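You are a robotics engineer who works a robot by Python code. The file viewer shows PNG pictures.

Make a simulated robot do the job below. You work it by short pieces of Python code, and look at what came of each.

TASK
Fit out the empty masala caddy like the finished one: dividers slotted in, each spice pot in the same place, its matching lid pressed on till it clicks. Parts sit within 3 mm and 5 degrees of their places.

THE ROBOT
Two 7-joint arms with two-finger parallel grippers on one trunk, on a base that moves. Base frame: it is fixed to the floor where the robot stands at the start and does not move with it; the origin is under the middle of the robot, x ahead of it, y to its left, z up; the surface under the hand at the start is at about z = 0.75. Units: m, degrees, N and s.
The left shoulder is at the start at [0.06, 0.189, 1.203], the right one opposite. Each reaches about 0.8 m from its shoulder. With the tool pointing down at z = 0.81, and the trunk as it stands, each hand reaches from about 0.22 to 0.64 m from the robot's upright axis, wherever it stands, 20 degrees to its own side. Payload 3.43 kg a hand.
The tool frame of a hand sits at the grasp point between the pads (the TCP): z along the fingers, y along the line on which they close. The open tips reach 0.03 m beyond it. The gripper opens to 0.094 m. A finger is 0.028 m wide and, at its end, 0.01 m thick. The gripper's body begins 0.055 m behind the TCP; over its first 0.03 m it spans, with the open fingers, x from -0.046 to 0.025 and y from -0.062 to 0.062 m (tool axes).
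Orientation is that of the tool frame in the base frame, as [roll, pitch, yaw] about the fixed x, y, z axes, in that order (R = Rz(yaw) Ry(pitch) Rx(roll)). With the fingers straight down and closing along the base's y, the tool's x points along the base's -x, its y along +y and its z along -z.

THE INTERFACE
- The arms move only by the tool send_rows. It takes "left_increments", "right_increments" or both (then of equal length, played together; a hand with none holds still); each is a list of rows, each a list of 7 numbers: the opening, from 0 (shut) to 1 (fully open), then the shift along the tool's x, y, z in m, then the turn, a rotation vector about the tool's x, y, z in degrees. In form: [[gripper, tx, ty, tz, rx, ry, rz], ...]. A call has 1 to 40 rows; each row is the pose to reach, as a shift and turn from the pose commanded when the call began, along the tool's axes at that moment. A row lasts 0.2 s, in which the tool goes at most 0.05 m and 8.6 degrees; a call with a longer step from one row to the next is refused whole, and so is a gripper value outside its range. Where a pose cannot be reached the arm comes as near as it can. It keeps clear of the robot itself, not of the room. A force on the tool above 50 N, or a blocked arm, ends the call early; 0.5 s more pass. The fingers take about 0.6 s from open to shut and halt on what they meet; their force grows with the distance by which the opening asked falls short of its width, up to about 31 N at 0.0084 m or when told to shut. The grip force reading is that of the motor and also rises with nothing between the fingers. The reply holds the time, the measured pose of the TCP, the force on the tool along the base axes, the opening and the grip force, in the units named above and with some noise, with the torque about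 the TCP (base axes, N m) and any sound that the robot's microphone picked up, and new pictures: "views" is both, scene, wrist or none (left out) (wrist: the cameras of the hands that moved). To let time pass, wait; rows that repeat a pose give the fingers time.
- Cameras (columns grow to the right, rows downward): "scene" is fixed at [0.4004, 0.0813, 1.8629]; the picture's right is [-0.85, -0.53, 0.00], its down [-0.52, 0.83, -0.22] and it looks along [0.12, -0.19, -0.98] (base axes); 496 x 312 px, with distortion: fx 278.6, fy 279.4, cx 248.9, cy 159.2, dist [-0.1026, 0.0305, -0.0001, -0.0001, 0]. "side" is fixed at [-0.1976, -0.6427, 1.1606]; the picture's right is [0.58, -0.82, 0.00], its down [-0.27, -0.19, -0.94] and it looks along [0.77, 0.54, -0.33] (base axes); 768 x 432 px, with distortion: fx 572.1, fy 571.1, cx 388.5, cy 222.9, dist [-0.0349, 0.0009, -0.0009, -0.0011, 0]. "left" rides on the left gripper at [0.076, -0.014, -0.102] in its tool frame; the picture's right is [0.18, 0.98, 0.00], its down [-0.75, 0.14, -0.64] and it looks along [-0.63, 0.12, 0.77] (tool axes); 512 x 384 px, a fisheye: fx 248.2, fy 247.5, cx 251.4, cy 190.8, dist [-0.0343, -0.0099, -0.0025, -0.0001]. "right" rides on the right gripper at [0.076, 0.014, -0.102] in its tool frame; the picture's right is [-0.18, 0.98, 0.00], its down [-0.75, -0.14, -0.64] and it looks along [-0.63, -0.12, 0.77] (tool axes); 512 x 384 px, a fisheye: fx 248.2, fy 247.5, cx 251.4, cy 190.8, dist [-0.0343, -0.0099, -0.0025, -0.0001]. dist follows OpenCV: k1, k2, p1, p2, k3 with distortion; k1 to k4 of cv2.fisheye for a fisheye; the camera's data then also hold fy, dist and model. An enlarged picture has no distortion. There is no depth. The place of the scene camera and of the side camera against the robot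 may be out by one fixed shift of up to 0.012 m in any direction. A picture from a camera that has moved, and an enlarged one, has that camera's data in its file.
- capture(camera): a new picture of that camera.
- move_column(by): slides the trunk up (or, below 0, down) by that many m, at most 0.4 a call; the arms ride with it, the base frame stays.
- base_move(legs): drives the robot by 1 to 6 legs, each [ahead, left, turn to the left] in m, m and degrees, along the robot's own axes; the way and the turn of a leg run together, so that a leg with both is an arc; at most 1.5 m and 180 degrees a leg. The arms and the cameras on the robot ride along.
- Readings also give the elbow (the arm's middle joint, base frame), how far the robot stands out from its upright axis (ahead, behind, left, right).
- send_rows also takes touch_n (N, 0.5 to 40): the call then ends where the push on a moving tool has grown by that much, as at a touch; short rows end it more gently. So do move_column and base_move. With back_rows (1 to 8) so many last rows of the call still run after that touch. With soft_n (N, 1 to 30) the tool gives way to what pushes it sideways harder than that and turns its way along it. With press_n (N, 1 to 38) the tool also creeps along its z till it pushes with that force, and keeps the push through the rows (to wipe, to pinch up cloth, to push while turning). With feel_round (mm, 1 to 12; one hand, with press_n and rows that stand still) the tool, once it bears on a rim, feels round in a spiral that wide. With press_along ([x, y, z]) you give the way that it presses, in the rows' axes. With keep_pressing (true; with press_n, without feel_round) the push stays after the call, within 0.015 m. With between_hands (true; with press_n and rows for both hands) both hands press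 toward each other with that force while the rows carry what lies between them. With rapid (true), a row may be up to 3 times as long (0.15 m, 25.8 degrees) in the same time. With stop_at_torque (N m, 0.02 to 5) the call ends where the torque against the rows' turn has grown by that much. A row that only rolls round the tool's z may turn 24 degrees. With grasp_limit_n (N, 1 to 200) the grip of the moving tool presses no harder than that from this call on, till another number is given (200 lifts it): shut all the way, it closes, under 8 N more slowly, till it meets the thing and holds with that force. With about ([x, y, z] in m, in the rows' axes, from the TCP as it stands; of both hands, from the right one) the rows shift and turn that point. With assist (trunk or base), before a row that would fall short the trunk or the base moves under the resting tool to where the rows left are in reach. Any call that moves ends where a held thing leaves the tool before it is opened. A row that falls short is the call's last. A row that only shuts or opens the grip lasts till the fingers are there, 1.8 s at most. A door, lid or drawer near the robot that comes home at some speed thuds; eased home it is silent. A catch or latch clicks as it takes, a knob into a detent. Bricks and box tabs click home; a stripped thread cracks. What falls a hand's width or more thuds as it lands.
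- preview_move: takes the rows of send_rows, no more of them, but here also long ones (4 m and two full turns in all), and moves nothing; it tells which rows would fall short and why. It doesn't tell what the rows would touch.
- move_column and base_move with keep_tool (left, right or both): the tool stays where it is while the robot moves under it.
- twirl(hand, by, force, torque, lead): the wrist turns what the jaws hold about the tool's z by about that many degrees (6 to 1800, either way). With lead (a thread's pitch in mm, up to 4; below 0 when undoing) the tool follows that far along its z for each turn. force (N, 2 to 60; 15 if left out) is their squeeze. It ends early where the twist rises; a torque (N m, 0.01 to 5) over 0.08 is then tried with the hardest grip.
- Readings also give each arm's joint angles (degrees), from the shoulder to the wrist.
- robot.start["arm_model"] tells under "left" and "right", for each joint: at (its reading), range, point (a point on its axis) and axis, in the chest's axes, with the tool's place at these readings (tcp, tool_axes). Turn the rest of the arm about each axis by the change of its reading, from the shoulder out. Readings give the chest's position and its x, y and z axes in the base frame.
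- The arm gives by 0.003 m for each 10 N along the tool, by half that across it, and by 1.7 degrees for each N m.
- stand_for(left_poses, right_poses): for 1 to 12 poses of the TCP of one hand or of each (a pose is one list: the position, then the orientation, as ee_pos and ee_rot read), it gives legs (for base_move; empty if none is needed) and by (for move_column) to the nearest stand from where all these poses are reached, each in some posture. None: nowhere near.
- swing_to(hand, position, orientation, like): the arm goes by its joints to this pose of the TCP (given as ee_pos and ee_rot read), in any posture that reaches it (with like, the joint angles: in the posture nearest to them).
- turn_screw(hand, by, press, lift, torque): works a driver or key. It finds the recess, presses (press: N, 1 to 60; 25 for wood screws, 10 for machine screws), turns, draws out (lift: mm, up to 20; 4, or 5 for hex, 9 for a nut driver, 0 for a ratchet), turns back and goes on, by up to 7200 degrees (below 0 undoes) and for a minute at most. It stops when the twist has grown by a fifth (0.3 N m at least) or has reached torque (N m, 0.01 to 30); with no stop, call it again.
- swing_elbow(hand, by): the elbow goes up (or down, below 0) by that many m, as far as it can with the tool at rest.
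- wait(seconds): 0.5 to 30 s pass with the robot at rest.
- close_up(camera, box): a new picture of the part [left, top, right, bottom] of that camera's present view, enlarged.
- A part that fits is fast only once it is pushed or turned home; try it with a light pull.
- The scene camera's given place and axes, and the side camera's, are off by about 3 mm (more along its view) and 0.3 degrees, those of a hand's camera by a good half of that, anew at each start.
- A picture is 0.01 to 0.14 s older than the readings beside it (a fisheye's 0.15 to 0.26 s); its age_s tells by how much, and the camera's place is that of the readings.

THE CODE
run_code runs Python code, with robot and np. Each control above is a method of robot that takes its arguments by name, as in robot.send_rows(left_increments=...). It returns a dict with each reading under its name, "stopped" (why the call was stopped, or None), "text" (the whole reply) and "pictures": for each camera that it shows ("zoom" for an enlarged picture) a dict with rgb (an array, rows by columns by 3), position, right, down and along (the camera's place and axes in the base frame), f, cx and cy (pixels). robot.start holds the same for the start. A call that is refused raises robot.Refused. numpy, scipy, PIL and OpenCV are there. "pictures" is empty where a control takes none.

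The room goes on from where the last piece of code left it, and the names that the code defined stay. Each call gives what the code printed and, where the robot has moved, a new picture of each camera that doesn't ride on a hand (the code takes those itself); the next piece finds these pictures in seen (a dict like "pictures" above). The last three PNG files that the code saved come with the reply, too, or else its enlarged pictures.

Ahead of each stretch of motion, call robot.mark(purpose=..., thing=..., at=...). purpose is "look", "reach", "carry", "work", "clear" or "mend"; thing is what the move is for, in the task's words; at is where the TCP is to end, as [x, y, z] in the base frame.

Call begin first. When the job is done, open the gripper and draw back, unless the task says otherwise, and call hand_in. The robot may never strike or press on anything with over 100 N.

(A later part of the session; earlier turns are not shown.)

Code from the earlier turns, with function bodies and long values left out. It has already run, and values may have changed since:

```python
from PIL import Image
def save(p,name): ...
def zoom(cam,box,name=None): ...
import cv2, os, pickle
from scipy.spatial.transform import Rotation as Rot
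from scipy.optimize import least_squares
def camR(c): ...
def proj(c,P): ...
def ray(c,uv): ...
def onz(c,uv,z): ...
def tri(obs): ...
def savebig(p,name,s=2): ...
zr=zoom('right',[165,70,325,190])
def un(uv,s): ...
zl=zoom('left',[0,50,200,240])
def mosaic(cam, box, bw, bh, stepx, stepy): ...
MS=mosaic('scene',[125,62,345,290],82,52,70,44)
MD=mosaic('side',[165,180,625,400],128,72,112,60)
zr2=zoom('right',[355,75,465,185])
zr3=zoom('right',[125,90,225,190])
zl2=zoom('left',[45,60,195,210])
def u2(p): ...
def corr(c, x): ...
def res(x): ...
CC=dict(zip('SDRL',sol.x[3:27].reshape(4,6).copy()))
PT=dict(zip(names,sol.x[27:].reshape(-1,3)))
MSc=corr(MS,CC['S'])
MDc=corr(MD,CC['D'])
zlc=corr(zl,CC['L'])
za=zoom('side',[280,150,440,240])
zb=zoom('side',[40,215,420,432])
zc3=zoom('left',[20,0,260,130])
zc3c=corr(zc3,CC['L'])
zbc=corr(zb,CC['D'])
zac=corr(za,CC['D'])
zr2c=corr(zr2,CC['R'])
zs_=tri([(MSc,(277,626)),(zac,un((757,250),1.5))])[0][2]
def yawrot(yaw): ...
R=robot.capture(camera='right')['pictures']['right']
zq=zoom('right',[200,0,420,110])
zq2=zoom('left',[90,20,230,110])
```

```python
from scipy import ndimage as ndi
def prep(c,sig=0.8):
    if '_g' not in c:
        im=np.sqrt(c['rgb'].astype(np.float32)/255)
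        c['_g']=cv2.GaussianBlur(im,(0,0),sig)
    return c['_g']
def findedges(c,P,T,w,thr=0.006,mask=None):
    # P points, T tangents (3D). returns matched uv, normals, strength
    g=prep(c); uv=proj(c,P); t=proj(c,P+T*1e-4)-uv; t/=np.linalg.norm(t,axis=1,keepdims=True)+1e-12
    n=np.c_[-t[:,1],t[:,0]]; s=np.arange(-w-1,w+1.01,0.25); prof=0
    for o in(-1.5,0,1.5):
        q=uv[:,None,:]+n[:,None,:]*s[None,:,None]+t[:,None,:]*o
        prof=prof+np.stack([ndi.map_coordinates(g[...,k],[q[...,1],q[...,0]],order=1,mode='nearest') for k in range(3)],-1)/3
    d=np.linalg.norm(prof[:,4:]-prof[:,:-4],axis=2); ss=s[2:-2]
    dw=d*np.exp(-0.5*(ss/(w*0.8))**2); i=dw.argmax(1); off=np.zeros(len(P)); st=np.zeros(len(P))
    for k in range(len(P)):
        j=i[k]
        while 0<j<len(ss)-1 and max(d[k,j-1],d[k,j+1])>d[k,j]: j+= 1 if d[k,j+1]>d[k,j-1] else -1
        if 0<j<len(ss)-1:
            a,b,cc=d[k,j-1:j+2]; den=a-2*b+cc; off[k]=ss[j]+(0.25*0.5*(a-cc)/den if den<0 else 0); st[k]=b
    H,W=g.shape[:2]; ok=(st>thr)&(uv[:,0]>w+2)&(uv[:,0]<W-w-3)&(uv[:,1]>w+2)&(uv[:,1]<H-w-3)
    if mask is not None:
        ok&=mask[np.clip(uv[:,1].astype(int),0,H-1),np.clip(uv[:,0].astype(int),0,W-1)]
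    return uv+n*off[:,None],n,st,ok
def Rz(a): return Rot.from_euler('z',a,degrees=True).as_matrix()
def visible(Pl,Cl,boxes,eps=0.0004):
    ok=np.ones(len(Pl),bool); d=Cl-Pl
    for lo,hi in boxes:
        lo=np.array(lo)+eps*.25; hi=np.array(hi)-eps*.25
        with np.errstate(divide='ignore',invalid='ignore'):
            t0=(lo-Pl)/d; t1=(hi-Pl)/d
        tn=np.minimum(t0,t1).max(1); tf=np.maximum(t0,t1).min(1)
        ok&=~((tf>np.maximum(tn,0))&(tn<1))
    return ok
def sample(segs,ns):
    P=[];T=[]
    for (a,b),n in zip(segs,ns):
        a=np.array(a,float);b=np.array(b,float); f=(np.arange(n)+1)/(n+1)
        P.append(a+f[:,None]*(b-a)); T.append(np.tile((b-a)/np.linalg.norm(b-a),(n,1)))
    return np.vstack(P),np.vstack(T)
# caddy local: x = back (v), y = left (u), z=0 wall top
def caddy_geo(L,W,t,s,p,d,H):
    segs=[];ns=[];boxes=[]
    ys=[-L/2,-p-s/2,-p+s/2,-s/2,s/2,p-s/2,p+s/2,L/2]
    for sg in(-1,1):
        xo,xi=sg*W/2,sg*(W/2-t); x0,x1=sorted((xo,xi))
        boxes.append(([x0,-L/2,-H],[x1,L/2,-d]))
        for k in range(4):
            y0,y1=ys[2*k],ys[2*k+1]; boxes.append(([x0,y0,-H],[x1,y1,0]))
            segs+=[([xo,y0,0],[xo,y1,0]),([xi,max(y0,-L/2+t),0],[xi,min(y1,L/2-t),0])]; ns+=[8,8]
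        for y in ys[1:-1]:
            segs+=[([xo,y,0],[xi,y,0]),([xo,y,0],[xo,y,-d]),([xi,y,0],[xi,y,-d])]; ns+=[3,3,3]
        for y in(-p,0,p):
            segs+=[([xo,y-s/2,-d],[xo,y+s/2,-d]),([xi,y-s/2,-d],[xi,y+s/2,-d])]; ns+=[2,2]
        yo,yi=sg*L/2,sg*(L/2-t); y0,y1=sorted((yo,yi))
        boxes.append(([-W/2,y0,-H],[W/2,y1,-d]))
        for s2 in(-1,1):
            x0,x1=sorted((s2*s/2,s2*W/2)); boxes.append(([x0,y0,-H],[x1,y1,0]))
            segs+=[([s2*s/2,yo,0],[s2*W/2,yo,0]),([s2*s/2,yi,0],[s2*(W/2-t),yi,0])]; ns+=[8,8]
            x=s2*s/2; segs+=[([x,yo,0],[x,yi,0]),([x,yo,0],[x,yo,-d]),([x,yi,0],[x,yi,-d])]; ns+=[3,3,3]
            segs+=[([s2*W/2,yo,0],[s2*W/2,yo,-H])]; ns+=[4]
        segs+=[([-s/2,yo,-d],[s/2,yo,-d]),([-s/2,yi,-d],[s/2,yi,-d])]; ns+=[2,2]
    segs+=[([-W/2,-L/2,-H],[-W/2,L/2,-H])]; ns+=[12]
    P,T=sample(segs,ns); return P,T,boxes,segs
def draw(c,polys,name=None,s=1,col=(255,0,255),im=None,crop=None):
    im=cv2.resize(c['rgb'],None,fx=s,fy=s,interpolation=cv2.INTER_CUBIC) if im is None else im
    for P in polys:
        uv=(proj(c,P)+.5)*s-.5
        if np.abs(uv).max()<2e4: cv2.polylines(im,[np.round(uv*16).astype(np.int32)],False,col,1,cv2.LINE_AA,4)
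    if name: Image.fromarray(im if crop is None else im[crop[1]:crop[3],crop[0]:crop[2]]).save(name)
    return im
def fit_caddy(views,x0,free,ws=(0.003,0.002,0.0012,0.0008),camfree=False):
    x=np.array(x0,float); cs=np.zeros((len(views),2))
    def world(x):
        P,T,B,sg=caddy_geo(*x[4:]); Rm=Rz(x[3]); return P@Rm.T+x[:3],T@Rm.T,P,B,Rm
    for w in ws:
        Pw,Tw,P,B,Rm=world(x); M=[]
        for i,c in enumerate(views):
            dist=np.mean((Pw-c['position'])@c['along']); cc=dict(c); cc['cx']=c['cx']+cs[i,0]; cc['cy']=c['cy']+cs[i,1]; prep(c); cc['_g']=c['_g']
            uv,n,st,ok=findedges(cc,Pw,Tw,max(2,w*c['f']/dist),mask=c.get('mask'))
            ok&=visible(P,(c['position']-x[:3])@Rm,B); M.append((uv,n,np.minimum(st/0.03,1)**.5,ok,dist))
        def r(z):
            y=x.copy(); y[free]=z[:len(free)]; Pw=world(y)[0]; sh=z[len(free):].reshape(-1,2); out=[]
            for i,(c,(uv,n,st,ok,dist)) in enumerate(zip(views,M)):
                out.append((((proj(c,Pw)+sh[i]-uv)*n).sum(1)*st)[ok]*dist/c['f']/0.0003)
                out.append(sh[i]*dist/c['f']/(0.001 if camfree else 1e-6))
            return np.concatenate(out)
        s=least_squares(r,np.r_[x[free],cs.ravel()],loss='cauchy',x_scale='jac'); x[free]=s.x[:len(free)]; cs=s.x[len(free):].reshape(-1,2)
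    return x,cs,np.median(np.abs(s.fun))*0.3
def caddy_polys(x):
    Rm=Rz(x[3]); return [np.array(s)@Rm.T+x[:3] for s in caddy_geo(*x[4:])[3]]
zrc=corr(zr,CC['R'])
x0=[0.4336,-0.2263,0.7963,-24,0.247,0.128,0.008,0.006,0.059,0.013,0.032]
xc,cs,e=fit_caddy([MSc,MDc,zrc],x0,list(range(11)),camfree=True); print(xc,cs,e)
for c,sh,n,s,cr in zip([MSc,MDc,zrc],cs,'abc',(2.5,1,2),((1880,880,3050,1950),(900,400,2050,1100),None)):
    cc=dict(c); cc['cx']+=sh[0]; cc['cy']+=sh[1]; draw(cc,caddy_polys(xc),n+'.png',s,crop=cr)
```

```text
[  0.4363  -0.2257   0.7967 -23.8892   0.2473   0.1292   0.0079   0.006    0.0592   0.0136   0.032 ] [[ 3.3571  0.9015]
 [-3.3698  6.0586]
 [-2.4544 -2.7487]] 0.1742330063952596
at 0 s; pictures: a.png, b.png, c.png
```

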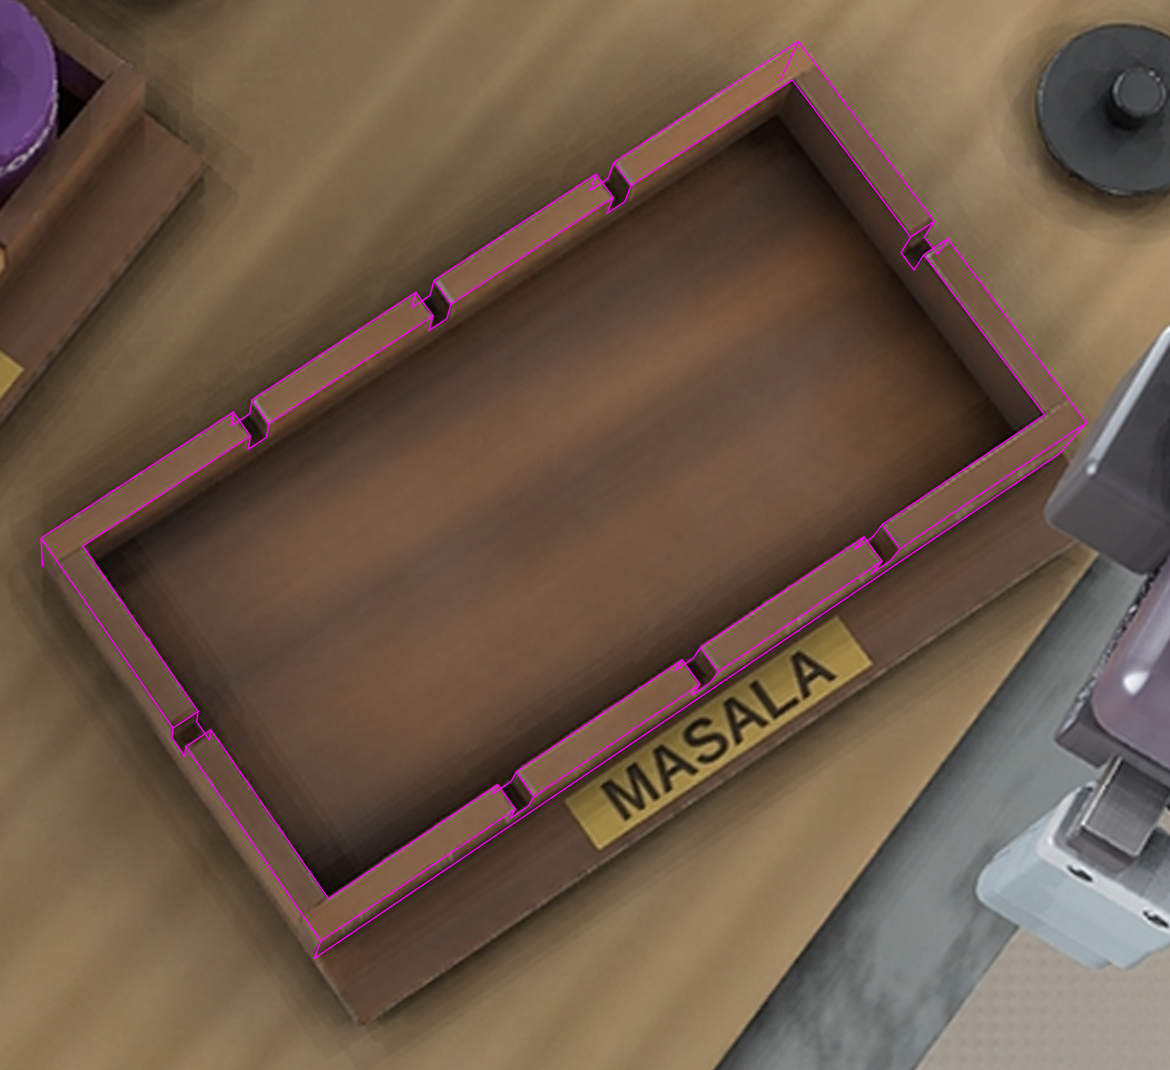

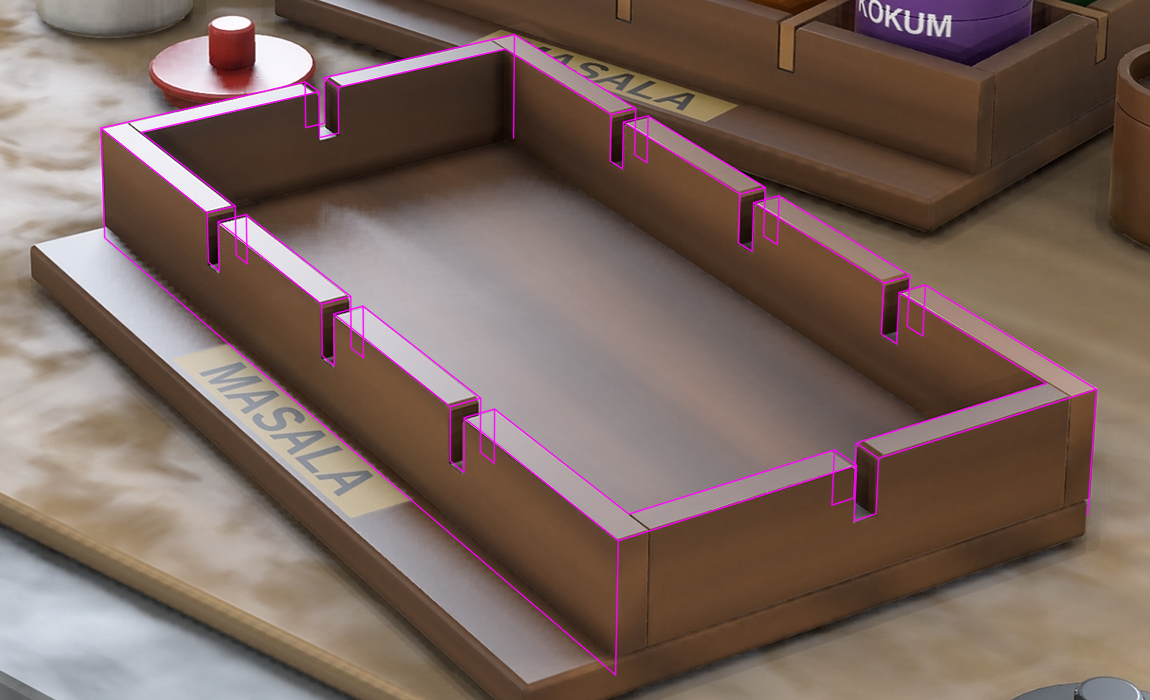

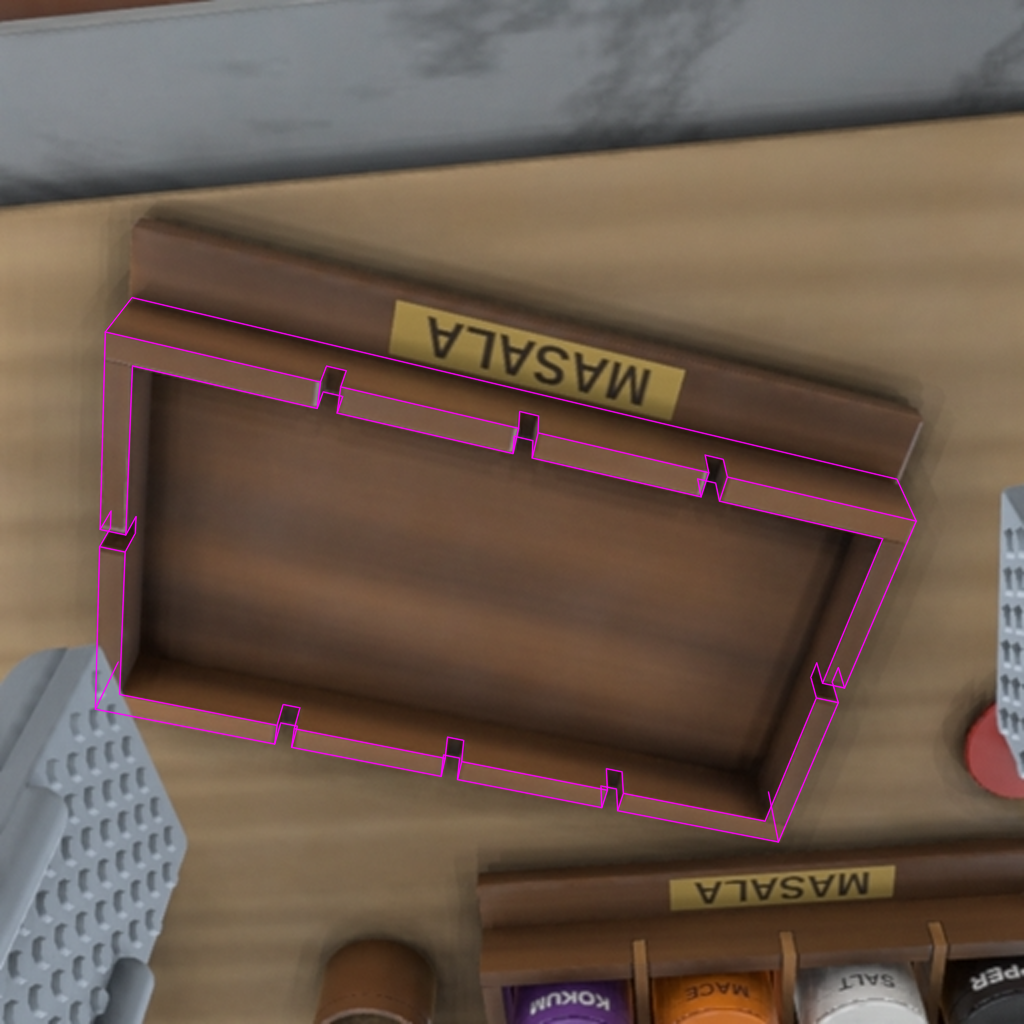

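```python
def circ(c3,r,ang):
    return np.c_[c3[0]+r*np.cos(ang),c3[1]+r*np.sin(ang),np.full(len(ang),c3[2])],np.c_[-np.sin(ang),np.cos(ang),0*ang]
def cyl_edges(xy,r,z0,z1,C,top=True,bottom=True,sil=True,n=36,topall=True):
    d=C[:2]-np.array(xy); a0=np.arctan2(d[1],d[0]); D=np.linalg.norm(d); h=np.arccos(min(r/D,0.999)); Ps=[];Ts=[]
    if top:
        ang=a0+np.linspace(0,2*np.pi,n,endpoint=False) if topall else a0+np.linspace(h,2*np.pi-h,n//2)
        P,T=circ([*xy,z1],r,ang); Ps.append(P);Ts.append(T)
    if bottom:
        P,T=circ([*xy,z0],r,a0+np.linspace(-h,h,n//2)*.9); Ps.append(P);Ts.append(T)
    if sil:
        for s in(-1,1):
            zz=z0+(z1-z0)*np.linspace(.15,.85,6); Ps.append(np.c_[np.full(6,xy[0]+r*np.cos(a0+s*h)),np.full(6,xy[1]+r*np.sin(a0+s*h)),zz]); Ts.append(np.tile([0,0,1.],(6,1)))
    return np.vstack(Ps),np.vstack(Ts)
def cat(*a): return np.vstack([x[0] for x in a]),np.vstack([x[1] for x in a])
def pot_edges(xy,zt,C,R,r,h):
    return cat(cyl_edges(xy,R,zt-h,zt,C),cyl_edges(xy,r,zt,zt,C,bottom=False,sil=False))
def lid_edges(xy,zd,C,R,td,rk,hk):
    # zd top of disc
    return cat(cyl_edges(xy,R,zd-td,zd,C,sil=False,topall=False),cyl_edges(xy,rk,zd,zd+hk,C,n=16,bottom=False,topall=False))
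def div_geo(Ld,t,h,ear,d,notches,top):
    # local: y along, x across, z=0 top
    segs=[];ns=[];boxes=[([-t/2,-Ld/2,-d],[t/2,Ld/2,0]),([-t/2,-Ld/2+ear,-h],[t/2,Ld/2-ear,0])]
    ys=[-Ld/2]+([v for y in notches for v in(y-0.003,y+0.003)] if top else [])+[Ld/2]
    for sx in(-1,1):
        x=sx*t/2
        for k in range(len(ys)//2): segs+=[([x,ys[2*k],0],[x,ys[2*k+1],0])]; ns+=[max(4,int((ys[2*k+1]-ys[2*k])/0.007))]
        for sy in(-1,1):
            segs+=[([x,sy*Ld/2,0],[x,sy*Ld/2,-d]),([x,sy*Ld/2,-d],[x,sy*(Ld/2-ear),-d]),([x,sy*(Ld/2-ear),-d],[x,sy*(Ld/2-ear),-h])]; ns+=[4,3,3]
        if top:
            for y in ys[1:-1]: segs+=[([x,y,0],[x,y,-d*.9])]; ns+=[2]
    for y in ys: segs+=[([-t/2,y,0],[t/2,y,0])]; ns+=[2]
    P,T=sample(segs,ns); return P,T,boxes,segs
POTS=['black','white','orange','purple','red','yellow','brown','green']
prm={}
def addp(k,v): prm[k]=np.atleast_1d(np.array(v,float))
for n in POTS: addp('p_'+n,PT['p_'+n][:2]); addp('k_'+n,PT['k_'+n][:2])
addp('zt',0.800); addp('pot',[0.025,0.0215,0.044]); addp('zd',0.764); addp('lid',[0.025,0.0025,0.0068,0.0125])
addp('cad',[0.4345,-0.2262,0.7963,-23.9,0.247,0.129,0.008,0.006,0.059,0.0136,0.030])
for n in('long','s1','s2','s3'):
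    a,b=PT[n+'_R'],PT[n+'_L']; addp(n,[*((a+b)/2)[:2],-5.95])
addp('div',[0.7823,0.005,0.030,0.008,0.0135,0.247,0.129])
for t in 'SDRL': addp('c'+t,CC[t])
views=[('S',MS,['cad','long','s1','s2','s3']+['p_'+n for n in POTS]+['k_'+n for n in POTS]),
       ('D',MD,['cad','long','s1','s2','s3']+['p_'+n for n in POTS]+['k_'+n for n in POTS]),
       ('R',zr,['cad']),('R',zr3,['k_black','cad']),('R',zr2,['p_red','p_orange','p_yellow','k_yellow','k_brown','k_orange','k_purple']),
       ('L',zl2,['p_red','p_yellow','p_white','p_black','k_yellow','k_brown','k_red']),('L',zl,['cad'])]
def model(p,o,C,vis=False):
    if o=='cad':
        x=p['cad']; P,T,B,_=caddy_geo(*x[4:]); Rm=Rz(x[3]); org=x[:3]
    elif o[:2]=='p_': P,T=pot_edges(p[o],p['zt'][0],C,*p['pot']); return (P,T,np.ones(len(P),bool)) if vis else P
    elif o[:2]=='k_': P,T=lid_edges(p[o],p['zd'][0],C,*p['lid']); return (P,T,np.ones(len(P),bool)) if vis else P
    else:
        d=p['div']; P,T,B,_=div_geo(d[5] if o=='long' else d[6],*d[1:5],[-0.059,0,0.059],o=='long'); Rm=Rz(p[o][2]); org=np.r_[p[o][:2],d[0]]
    if vis: return P@Rm.T+org,T@Rm.T,visible(P,(C-org)@Rm,B)
    return P@Rm.T+org
def pack(p,keys): return np.concatenate([p[k] for k in keys])
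def unpack(x,p,keys):
    q=dict(p);i=0
    for k in keys: q[k]=x[i:i+len(p[k])]; i+=len(p[k])
    return q
import time
keys=list(prm); t0=time.time()
for w in(0.0025,0.0015,0.001):
    M=[]
    for t,c,obs in views:
        prep(c); cc=corr(c,prm['c'+t])
        for o in obs:
            P,T,v=model(prm,o,cc['position'],True); dist=np.mean((P-cc['position'])@cc['along'])
            uv,n,st,ok=findedges(cc,P,T,max(2,w*c['f']/dist)); ok&=v
            M.append((t,c,o,cc['position'],uv,n,np.minimum(st/0.03,1)**.5*ok*dist/c['f']/0.0004))
    def r(x):
        p=unpack(x,prm,keys); out=[]; cache={}
        for t,c,o,C,uv,n,wt in M:
            if id(c) not in cache: cache[id(c)]=corr(c,p['c'+t])
            e=((proj(cache[id(c)],model(p,o,C))-uv)*n).sum(1)*wt
            out.append(np.sign(e)*np.sqrt(np.log1p(e*e))*0.5)
        out.append((p['cS'][:3]-p['cD'][:3])/0.0035); out.append((p['cS'][:3]+p['cD'][:3])/2/0.006)
        for t in 'SD': out.append(p['c'+t][3:]/np.radians(.25))
        for t in 'RL': out+= [p['c'+t][:3]/0.0013,p['c'+t][3:]/np.radians(.18)]
        return np.concatenate(out)
    s=least_squares(r,pack(prm,keys),x_scale='jac',max_nfev=8); prm=unpack(s.x,prm,keys); print(s.cost,time.time()-t0)
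for k in keys: print(k,prm[k] if k[0]!='c' or k=='cad' else (prm[k][:3],np.degrees(prm[k][3:])))
def dots(c,Ps,s=1,im=None,col=(255,0,255)):
    im=cv2.resize(c['rgb'],None,fx=s,fy=s,interpolation=cv2.INTER_CUBIC) if im is None else im
    for uv in (proj(c,Ps)+.5)*s-.5:
        if np.abs(uv).max()<1e4: cv2.circle(im,tuple(np.round(uv*16).astype(int)),20,col,-1,cv2.LINE_AA,4)
    return im
MSc=corr(MS,prm['cS']); MDc=corr(MD,prm['cD'])
def allpts(c,obs): return np.vstack([(lambda m:m[0][m[2]])(model(prm,o,c['position'],True)) for o in obs])
Image.fromarray(dots(MSc,allpts(MSc,views[0][2]))).save('a.png')
im=dots(MDc,allpts(MDc,views[1][2])); Image.fromarray(im[:700,:1400]).save('b.png'); Image.fromarray(im[300:1400,1700:]).save('c.png')
```

```text
508.16857700805775 27.905625104904175
2424.3942695023547 31.970905542373657
2385.3143976541273 35.810688734054565
p_black [0.6423 0.0358]
k_black [ 0.3579 -0.4097]
p_white [0.5698 0.0323]
k_white [ 0.7054 -0.3495]
p_orange [0.5645 0.2724]
k_orange [0.4888 0.2389]
p_purple [ 0.6769 -0.4233]
k_purple [0.6985 0.2787]
p_red [0.4195 0.2636]
k_red [ 0.5398 -0.0397]
p_yellow [0.5335 0.1479]
k_yellow [0.3974 0.1645]
p_brown [ 0.6188 -0.3168]
k_brown [0.4539 0.0972]
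p_green [ 0.5589 -0.4307]
k_green [0.6093 0.1262]
zt [0.8011]
pot [0.0248 0.0219 0.0432]
zd [0.7649]
lid [0.0248 0.0007 0.0068 0.013 ]
cad [  0.4348  -0.2265   0.7963 -23.9256   0.2472   0.129    0.0079   0.006    0.0591   0.0136   0.0308]
long [ 0.7534  0.171  -5.8133]
s1 [ 0.6581  0.1812 -5.8216]
s2 [ 0.6899  0.1779 -5.8979]
s3 [ 0.7217  0.1745 -5.8907]
div [ 7.8408e-01  4.9468e-03 -4.2563e+10  3.8537e-02  1.3562e-02  2.4688e-01  1.2869e-01]
cS (array([-0.0054, -0.0033,  0.0031]), array([-0.0441, -0.0424,  0.1   ]))
cD (array([-0.005 , -0.0017, -0.0012]), array([ 0.0318, -0.0239, -0.0318]))
cR (array([-0.0002,  0.0006,  0.0001]), array([-0.0966,  0.0824, -0.1104]))
cL (array([ 0.0004, -0.0005, -0.0001]), array([-0.1256, -0.1017,  0.1989]))
at 0 s; pictures: a.png, b.png, c.png
```

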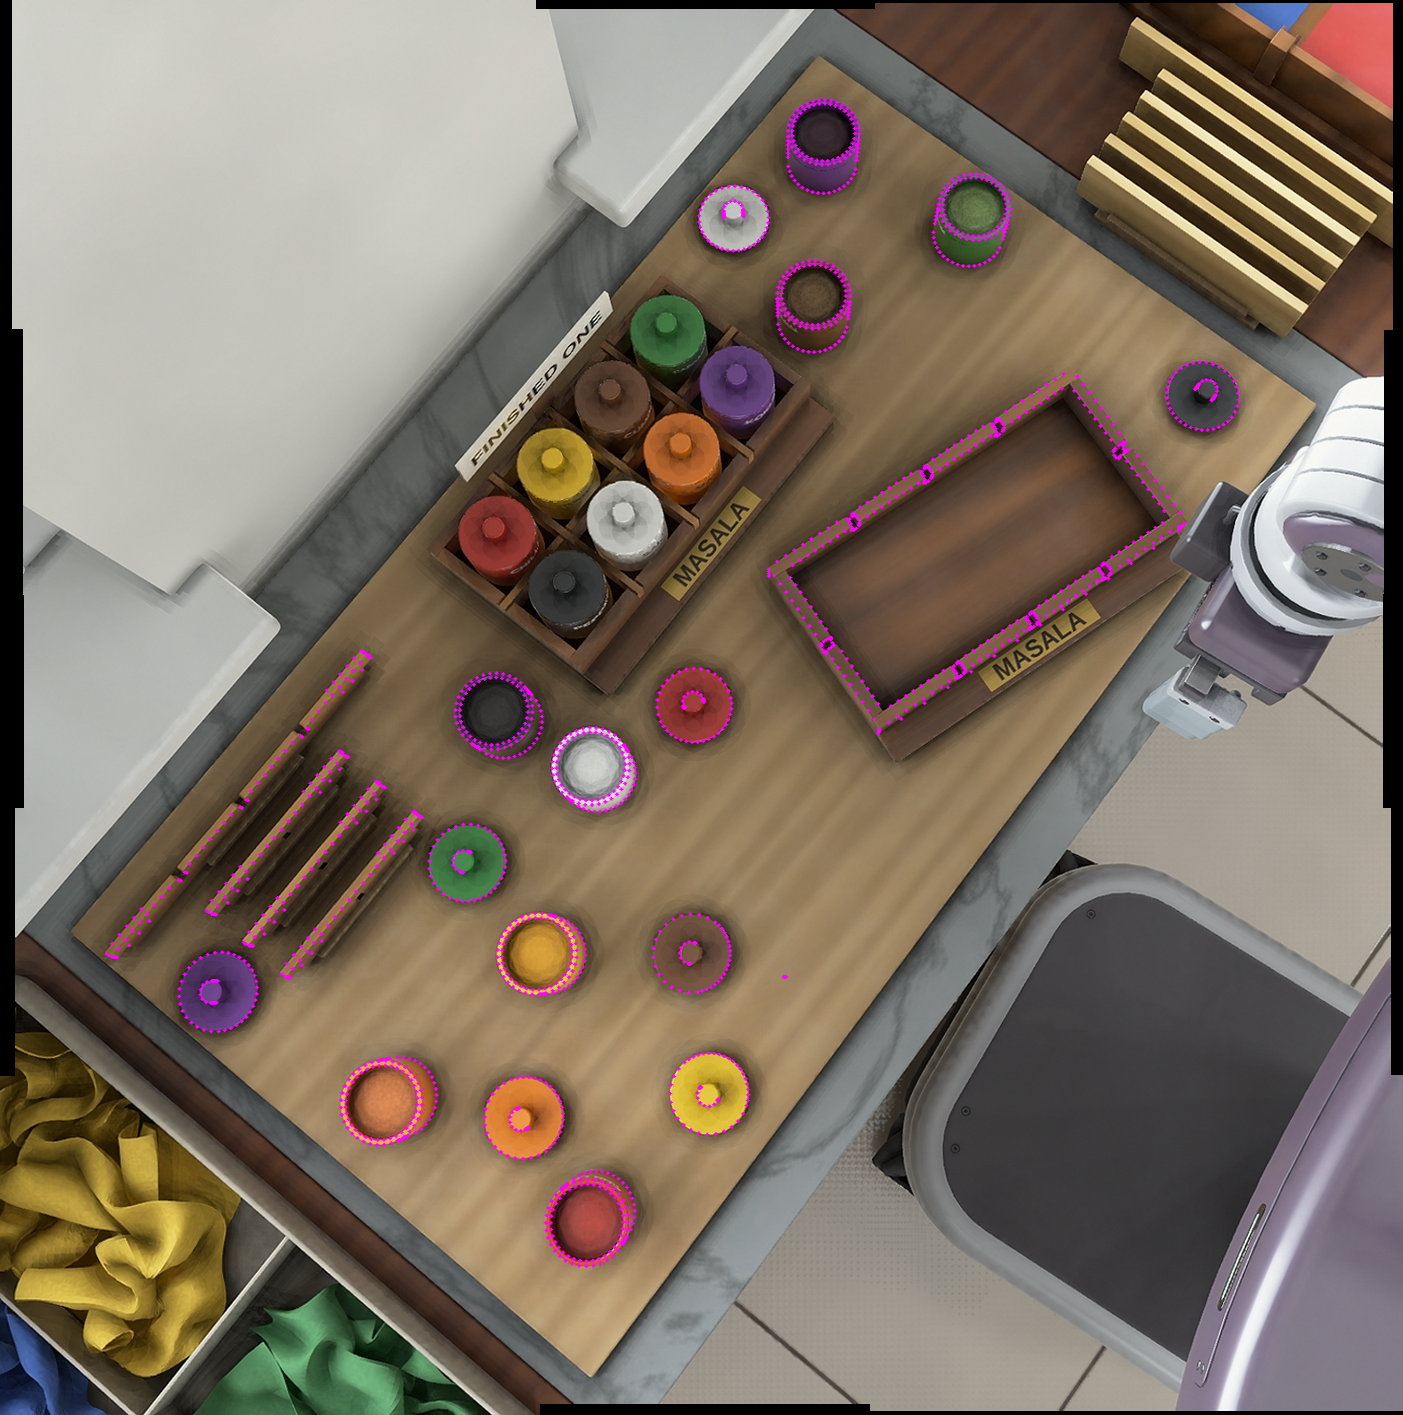

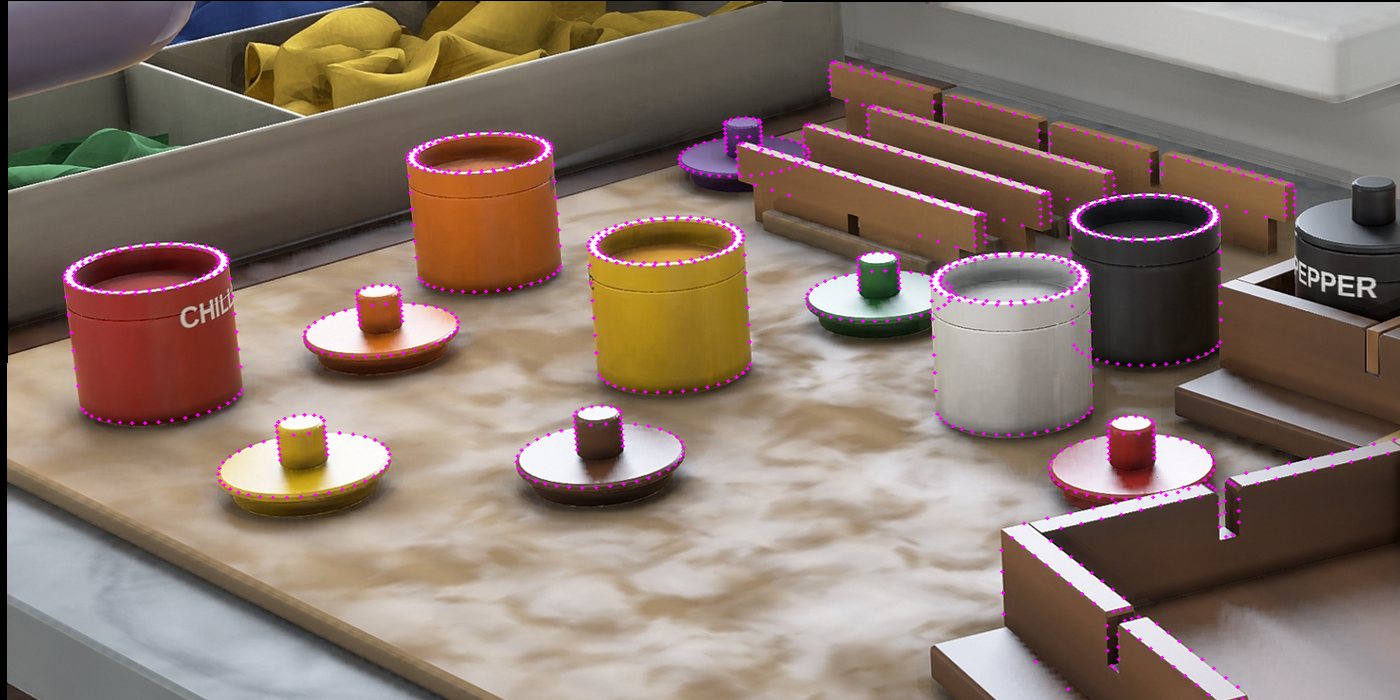

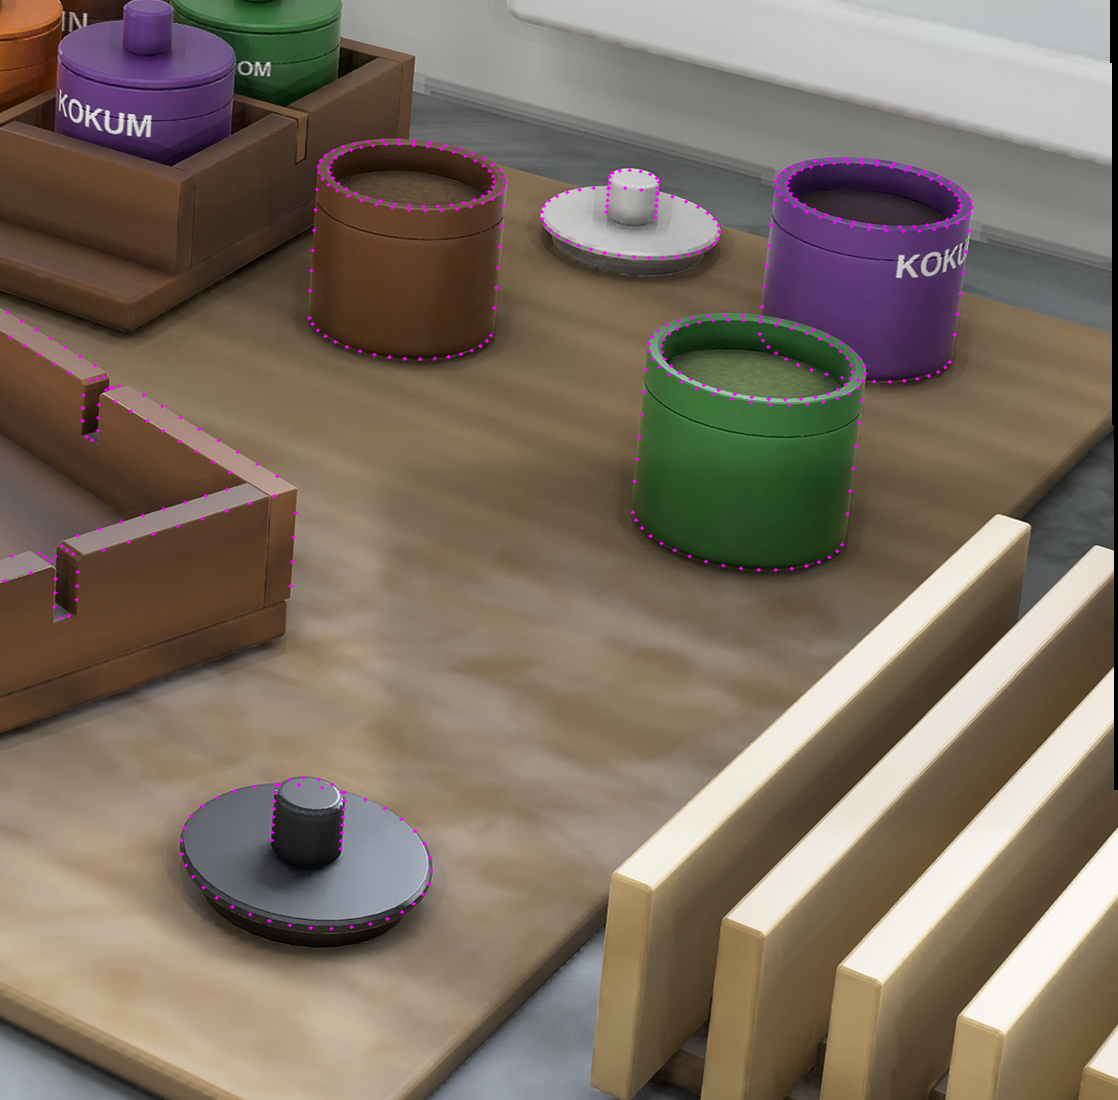

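```python
prm['div']=np.array([0.784,0.005,0.027,0.0085,0.0135,0.247,0.129]); prm['lid']=np.array([0.0248,0.0015,0.0068,0.013])
for w in(0.0012,0.0008):
    M=[]
    for t,c,obs in views:
        prep(c); cc=corr(c,prm['c'+t])
        for o in obs:
            P,T,v=model(prm,o,cc['position'],True); dist=np.mean((P-cc['position'])@cc['along'])
            uv,n,st,ok=findedges(cc,P,T,max(2,w*c['f']/dist)); ok&=v
            M.append((t,c,o,cc['position'],uv,n,np.minimum(st/0.03,1)**.5*ok*dist/c['f']/0.0004))
    def r2(x):
        p=unpack(x,prm,keys); return np.r_[r(x),(p['div'][2]-0.027)/1e-4,(p['div'][3]-0.0085)/1e-3,(p['lid'][1]-0.0015)/1e-4]
    s=least_squares(r2,pack(prm,keys),x_scale='jac',max_nfev=8); prm=unpack(s.x,prm,keys); print(s.cost)
for k in keys: print(k,prm[k] if k[0]!='c' or k=='cad' else (prm[k][:3],np.degrees(prm[k][3:])))
MSc=corr(MS,prm['cS']); MDc=corr(MD,prm['cD'])
zqc=corr(zq,prm['cR']); zq2c=corr(zq2,prm['cL']); zc3c=corr(zc3,prm['cL'])
print('leg foot R',[onz(zqc,un(uv,2.5),0) for uv in[(305,766),(338,765)]],' L',onz(zq2c,un((738,392),2.5),0))
print('shelf corner',tri([(zqc,un((372,774),2.5)),(zq2c,un((489,333),2.5))]))
print('right shelf corner',tri([(zqc,un((326,779),2.5)),(zq2c,un((409,299),2.5))]))
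print('wheel L',tri([(zq2c,un((1118,277),2.5)),(MSc,(873,1160))]),'wheel R',tri([(zqc,un((208,685),2.5)),(MSc,(1068,850))]))
for z in(0.1,0.15,0.2,0.22): print(z,'right side',[onz(zqc,un(uv,2.5),z)[:2] for uv in[(100,170),(165,520),(300,676),(450,635)]], 'left side',onz(zc3c,u2((925,200)),z)[:2],onz(zc3c,u2((750,505)),z)[:2])
```

```text
307.53178535693854
278.45063878529896
p_black [0.642  0.0359]
k_black [ 0.358  -0.4094]
p_white [0.5696 0.0325]
k_white [ 0.7051 -0.3489]
p_orange [0.5643 0.2725]
k_orange [0.4886 0.2391]
p_purple [ 0.6766 -0.4227]
k_purple [0.6982 0.279 ]
p_red [0.4194 0.2637]
k_red [ 0.5397 -0.0396]
p_yellow [0.5333 0.148 ]
k_yellow [0.3973 0.1646]
p_brown [ 0.6186 -0.3164]
k_brown [0.4537 0.0973]
p_green [ 0.5587 -0.4302]
k_green [0.609  0.1264]
zt [0.8015]
pot [0.0249 0.0219 0.0428]
zd [0.7654]
lid [0.0247 0.0015 0.0068 0.013 ]
cad [  0.4347  -0.2263   0.7967 -23.9063   0.247    0.1288   0.0079   0.006    0.0591   0.0138   0.0311]
long [ 0.7531  0.1713 -5.8294]
s1 [ 0.6579  0.1813 -5.8658]
s2 [ 0.6897  0.178  -5.9704]
s3 [ 0.7214  0.1747 -5.9083]
div [0.7845 0.0049 0.027  0.0085 0.0137 0.2468 0.1288]
cS (array([-0.0042, -0.006 ,  0.0036]), array([0.0991, 0.0288, 0.1283]))
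cD (array([-0.0038, -0.0018, -0.0014]), array([ 0.0773, -0.0023,  0.0132]))
cR (array([-0.0003,  0.0003,  0.    ]), array([-0.0567,  0.0571, -0.069 ]))
cL (array([ 0.0005, -0.0001, -0.0001]), array([-0.182 , -0.0738,  0.1838]))
leg foot R [array([ 0.3094, -0.0911,  0.    ]), array([ 0.3156, -0.053 ,  0.    ])]  L [ 0.3131 -0.051   0.    ]
shelf corner (array([ 0.3058, -0.0505,  0.293 ]), array([0.0003, 0.0003]))
right shelf corner (array([ 0.3019, -0.0901,  0.2804]), array([0.0007, 0.0007]))
wheel L (array([0.2189, 0.1887, 0.0476]), array([0.0015, 0.0015])) wheel R (array([ 0.2162, -0.184 ,  0.1338]), array([0.0023, 0.0023]))
0.1 right side [array([-0.1   , -0.2071]), array([ 0.0952, -0.2018]), array([ 0.2283, -0.0927]), array([0.225 , 0.0579])] left side [-0.0615  0.2085] [ 0.2355 -0.0329]
0.15 right side [array([-0.0852, -0.205 ]), array([ 0.1011, -0.2   ]), array([ 0.2281, -0.0958]), array([0.225 , 0.0479])] left side [-0.0447  0.2164] [ 0.2379 -0.0133]
0.2 right side [array([-0.0705, -0.203 ]), array([ 0.107 , -0.1982]), array([ 0.228, -0.099]), array([0.225 , 0.0379])] left side [-0.0278  0.2242] [0.2403 0.0063]
0.22 right side [array([-0.0646, -0.2022]), array([ 0.1093, -0.1975]), array([ 0.2279, -0.1002]), array([0.225 , 0.0339])] left side [-0.0211  0.2274] [0.2412 0.0142]
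at 0 s; pictures: none, as the robot has not moved
```

```python
def Rof(rpy): return Rot.from_euler('xyz',rpy,degrees=True).as_matrix()
def Rdown(yaw,tilt=0):
    # tool x points along world heading 'yaw'; tilt>0 leans the fingers toward tool -x
    return Rz(yaw)@np.diag([1,-1,-1.])@Rot.from_euler('y',-tilt,degrees=True).as_matrix()
def row(p0,R0,p,Rm,g): return [float(g),*map(float,R0.T@(np.array(p)-p0)),*map(float,Rot.from_matrix(R0.T@Rm).as_rotvec(degrees=True))]
TH=35; Sw=np.array([0.283,-0.013,0]); Cst=Sw-Rz(TH)@np.array([0.06,-0.189,0]); print('centre',Cst)
cad=prm['cad']; 
CELL={'black':(-1,1.5),'white':(-1,.5),'orange':(-1,-.5),'purple':(-1,-1.5),'red':(1,1.5),'yellow':(1,.5),'brown':(1,-.5),'green':(1,-1.5)}
def cell(n,cad): return (cad[:3]+Rz(cad[3])@np.array([CELL[n][0]*0.0295,CELL[n][1]*0.059,0]))[:2]
p0=np.array(robot.start['right_ee_pos']); R0=Rof(robot.start['right_ee_rot'])
def test(name,xy,z,yaw,tilt=0):
    p=Rz(-TH)@(np.r_[xy,z]-Cst); Rm=Rz(-TH)@Rdown(yaw,tilt)
    out=robot.preview_move(right_increments=[row(p0,R0,p+[0,0,0.06],Rm,1),row(p0,R0,p,Rm,1)])
    print(name,yaw,tilt,'r=%.3f'%np.linalg.norm(xy-Sw[:2]),out['text'][:260].replace('\n',' | '))
test('long',prm['long'][:2],0.797,-96); test('long',prm['long'][:2],0.797,84)
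test('cad',cad[:2],0.81,-114); test('cad',cad[:2],0.81,66)
for y in(156,111,201,66,246): test('cell black',cell('black',cad),0.826,y)
test('cell purple',cell('purple',cad),0.826,156)
test('k_black',prm['k_black'],0.797,120); test('k_yellow',prm['k_yellow'],0.797,200); test('k_red',prm['k_red'],0.797,180)
test('k_white',prm['k_white'],0.797,142); test('k_purple',prm['k_purple'],0.797,200)
for t in(0,4,8): test('p_purple',prm['p_purple'],0.819,134,t)
# base clearance along candidate drives
out=np.array([[0.23,0.12],[0.225,0.195],[0.15,0.21],[-0.15,0.21],[-0.225,0.195],[-0.235,0.1],[-0.235,-0.1],[-0.225,-0.195],[-0.15,-0.21],[0.15,-0.21],[0.225,-0.195],[0.23,-0.12]],np.float32)
leg=np.array([[0.3094,-0.0911],[0.314,-0.051],[0.354,-0.055],[0.349,-0.095]])
def drive(legs,twist=True):
    x=np.zeros(3);best=1
    for a,b,t in legs:
        th0=x[2]
        for i in range(100):
            x[:2]+=(Rz(x[2]+t/200 if twist else th0)@[a/100,b/100,0])[:2]; x[2]+=t/100
            for q in leg:
                l=(Rz(-x[2])@np.r_[q-x[:2],0])[:2]; best=min(best,-cv2.pointPolygonTest(out,(float(l[0]),float(l[1])),True))
    return x,best
l1=[0.02,0.10,35]; e=drive([l1])[0]; l2=list((Rz(-35)@np.r_[Cst[:2]-e[:2],0])[:2])+[0]
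print(l1,l2,drive([l1,l2]),drive([l1,l2],False))
```

```text
centre [0.1254 0.1074 0.    ]
long -96 0 r=0.505 every row is in reach
long 84 0 r=0.505 every row is in reach
cad -114 0 r=0.262 every row is in reach
cad 66 0 r=0.262 every row is in reach
cell black 156 0 r=0.201 right hand would fall short: row 1, 2 (row 1: the arm would meet the robot's body; short by 0.198 m and 33.0 degrees; another posture of the arm reaches the last pose; with assist the robot looks for a place from which the rows are in reach)
cell black 111 0 r=0.201 right hand would fall short: row 1, 2 (row 1: the arm would meet the robot's body; short by 0.182 m and 55.0 degrees; another posture of the arm reaches the last pose; with assist the robot looks for a place from which the rows are in reach)
cell black 201 0 r=0.201 every row is in reach
cell black 66 0 r=0.201 every row is in reach
cell black 246 0 r=0.201 every row is in reach
cell purple 156 0 r=0.296 right hand would fall short: row 1, 2 (row 1: the arm would meet the robot's body; short by 0.375 m and 45.0 degrees; another posture of the arm reaches the last pose; with assist the robot looks for a place from which the rows are in reach)
k_black 120 0 r=0.403 right hand would fall short: row 1, 2 (row 1: the arm would meet the robot's body; short by 0.485 m and 76.0 degrees; another posture of the arm reaches the last pose; with assist the robot looks for a place from which the rows are in reach)
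k_yellow 200 0 r=0.211 every row is in reach
k_red 180 0 r=0.258 every row is in reach
k_white 142 0 r=0.539 every row is in reach
k_purple 200 0 r=0.508 every row is in reach
p_purple 134 0 r=0.568 right hand would fall short: row 1, 2 (row 1: joint 6 at its end (1 is at the shoulder); short by 0.008 m and 1.0 degrees; no clear posture reaches the last pose from here; it does with the base -0.071 m ahead and -0.071 to the left; it does with the tool turn
p_purple 134 4 r=0.568 every row is in reach
p_purple 134 8 r=0.568 every row is in reach
[0.02, 0.1, 35] [np.float64(0.11597909848362141), np.float64(-0.07194594231049374), 0] (array([ 0.1254,  0.1074, 35.    ]), 0.027908653020858765) (array([ 0.1563,  0.1076, 35.    ]), 0.010377496480941772)
at 0 s; pictures: scene, side
```

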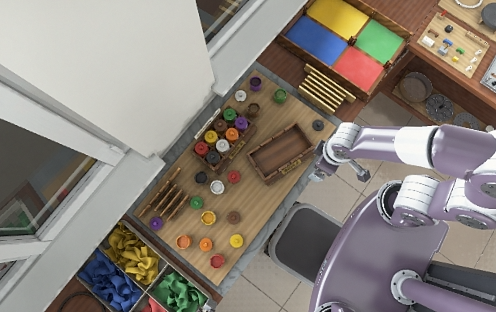

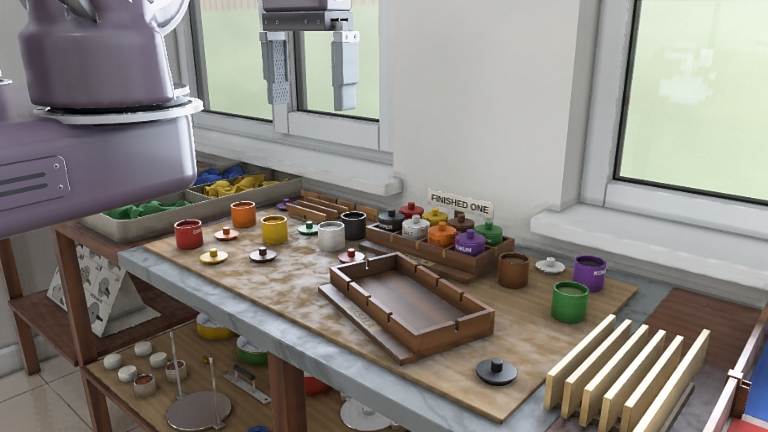

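```python
def test2(name,xy,z,yaw,tilt=0,zh=0.07,Sw=Sw,TH=TH,verbose=True):
    Cst=Sw-Rz(TH)@np.array([0.06,-0.189,0])
    S=np.array([0.06,-0.189]); p=Rz(-TH)@(np.r_[xy,z]-Cst); a0=np.arctan2(*(p0[:2]-S)[::-1]); a1=np.arctan2(*(p[:2]-S)[::-1]); r0=np.linalg.norm(p0[:2]-S); r1=np.linalg.norm(p[:2]-S)
    j=((yaw-TH-180-np.degrees(a1))+180)%360-180
    rows=[]; rm=max(r1,0.3)
    for f in np.linspace(0,1,9)[1:]:
        a=a0+(a1-a0)*f; rr=r0+(rm-r0)*min(1,2*f)
        rows.append(row(p0,R0,[*(S+rr*np.array([np.cos(a),np.sin(a)])),p0[2]+(z+zh-p0[2])*f],Rdown(180+np.degrees(a)+j*f,tilt*f),1))
    Rm=Rz(-TH)@Rdown(yaw,tilt)
    rows+=[row(p0,R0,p+[0,0,zh],Rm,1),row(p0,R0,p,Rm,1)]
    out=robot.preview_move(right_increments=rows)
    if verbose: print(name,yaw,'j7=%.0f'%j,'r=%.3f'%r1,out['text'][:150].replace('\n',' | '))
    return out['text'].startswith('every')
for n in('black','white','red','purple'):
    for y in(21,66,111,156,201,246,291): test2('cell '+n,cell(n,cad),0.826,y)
test2('k_black',prm['k_black'],0.797,120)
for y in(120,200,237,280): test2('k_yellow',prm['k_yellow'],0.797,y)
```

```text
cell black 21 j7=-122 r=0.201 every row is in reach
cell black 66 j7=-77 r=0.201 every row is in reach
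cell black 111 j7=-32 r=0.201 every row is in reach
cell black 156 j7=13 r=0.201 every row is in reach
cell black 201 j7=58 r=0.201 every row is in reach
cell black 246 j7=103 r=0.201 every row is in reach
cell black 291 j7=148 r=0.201 every row is in reach
cell white 21 j7=-107 r=0.222 every row is in reach
cell white 66 j7=-62 r=0.222 every row is in reach
cell white 111 j7=-17 r=0.222 every row is in reach
cell white 156 j7=28 r=0.222 every row is in reach
cell white 201 j7=73 r=0.222 every row is in reach
cell white 246 j7=118 r=0.222 every row is in reach
cell white 291 j7=163 r=0.222 every row is in reach
cell red 21 j7=-125 r=0.259 every row is in reach
cell red 66 j7=-80 r=0.259 every row is in reach
cell red 111 j7=-35 r=0.259 every row is in reach
cell red 156 j7=10 r=0.259 every row is in reach
cell red 201 j7=55 r=0.259 every row is in reach
cell red 246 j7=100 r=0.259 every row is in reach
cell red 291 j7=145 r=0.259 every row is in reach
cell purple 21 j7=-86 r=0.296 every row is in reach
cell purple 66 j7=-41 r=0.296 every row is in reach
cell purple 111 j7=4 r=0.296 every row is in reach
cell purple 156 j7=49 r=0.296 every row is in reach
cell purple 201 j7=94 r=0.296 every row is in reach
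cell purple 246 j7=139 r=0.296 every row is in reach
cell purple 291 j7=-176 r=0.296 right hand would fall short: row 6, 7, 8 (row 6: joint 7 at its end (1 is at the shoulder); short by 0.011 m and 48.0 degrees; another posture of the 
k_black 120 j7=19 r=0.403 every row is in reach
k_yellow 120 j7=-117 r=0.211 every row is in reach
k_yellow 200 j7=-37 r=0.211 every row is in reach
k_yellow 237 j7=-0 r=0.211 every row is in reach
k_yellow 280 j7=43 r=0.211 every row is in reach
at 0 s; pictures: scene, side
```

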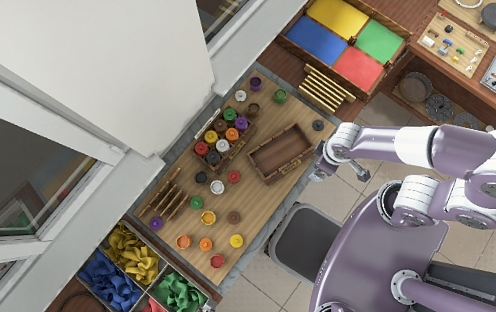

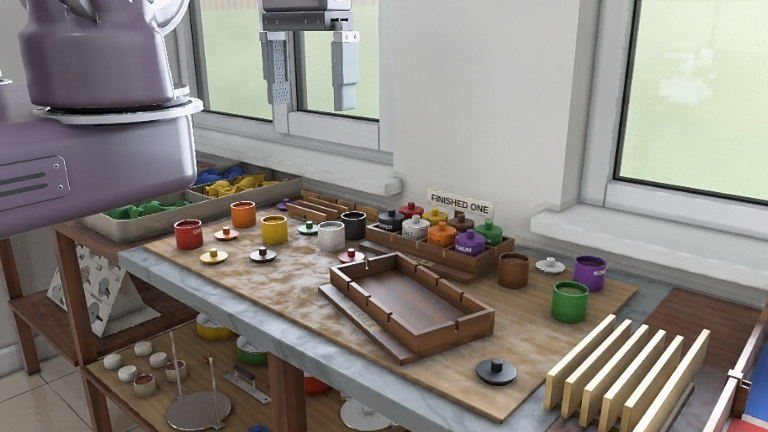

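```python
def show(o,keys=('stopped','time_s','right_ee_pos','right_ee_rot','right_wrist_force','right_wrist_torque','right_opening','right_grip_force','right_joint angles')):
    print({k:o.get(k) for k in keys})
robot.mark(purpose='reach',thing='long divider',at=[0.753,0.171,0.80])
o=robot.base_move(legs=[[0.02,0.10,35]]); print(o['text'])
x,y,h=o['robot x, y, heading']
if o['stopped'] is None and abs(h-35)<3:
    d=Rz(-h)@np.array([Cst[0]-x,Cst[1]-y,0]); print(d)
    o=robot.base_move(legs=[[float(d[0]),float(d[1]),0]]); print(o['text'])
```

```text
time_s: 2.2
left_ee_pos: [0.0588, 0.6239, 1.0253]
left_ee_rot: [-179.9, -0.1, -144.5]
left_wrist_force: [0.2, -0.6, -0.2]
left_wrist_torque: [0.05, 0.04, 0.0]
left_opening: 0.0939
left_grip_force: 0.1
left_joint angles: [33.0, 19.1, 24.6, 104.8, 0.0, 31.5, -33.1]
left_elbow: [-0.0038, 0.4615, 1.4437]
right_ee_pos: [0.3378, 0.1326, 1.099]
right_ee_rot: [-179.9, 0.0, -144.3]
right_wrist_force: [0.1, -0.5, 0.3]
right_wrist_torque: [0.0, 0.01, -0.02]
right_opening: 0.0938
right_grip_force: 0.1
right_joint angles: [-2.5, -8.6, 24.3, 128.0, -0.1, 36.3, 2.6]
right_elbow: [0.1876, 0.0182, 1.5032]
trunk travel left (down, up): [-0.775, 0.215]
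robot x, y, heading: [-0.0076, 0.1017, 35.4]
stands out: [0.416, 0.253, 0.445, 0.263]
chest position: [-0.01, 0.1013, 1.2017]
chest axes: [[0.8126, 0.5828, -0.0009], [-0.5828, 0.8126, 0.0003], [0.0009, 0.0003, 1.0]]
[ 0.1118 -0.0724  0.    ]
time_s: 4.0
left_ee_pos: [0.1931, 0.6307, 1.025]
left_ee_rot: [-179.9, -0.2, -144.5]
left_wrist_force: [0.0, 0.2, -0.3]
left_wrist_torque: [-0.03, -0.01, 0.01]
left_opening: 0.0939
left_grip_force: 0.0
left_joint angles: [33.0, 19.2, 24.6, 104.8, 0.0, 31.6, -33.0]
left_elbow: [0.1285, 0.4712, 1.4443]
right_ee_pos: [0.4728, 0.1397, 1.0996]
right_ee_rot: [-180.0, -0.2, -144.4]
right_wrist_force: [-0.5, 0.2, -0.9]
right_wrist_torque: [-0.02, 0.04, 0.0]
right_opening: 0.0938
right_grip_force: 0.0
right_joint angles: [-2.5, -8.6, 24.3, 128.0, -0.1, 36.3, 2.6]
right_elbow: [0.3227, 0.0205, 1.5027]
trunk travel left (down, up): [-0.775, 0.215]
robot x, y, heading: [0.1235, 0.1075, 35.5]
stands out: [0.417, 0.26, 0.446, 0.257]
chest position: [0.1239, 0.1102, 1.2022]
chest axes: [[0.8127, 0.5827, -0.0021], [-0.5827, 0.8127, 0.0], [0.0018, 0.0012, 1.0]]
at 4 s; pictures: scene, side
```

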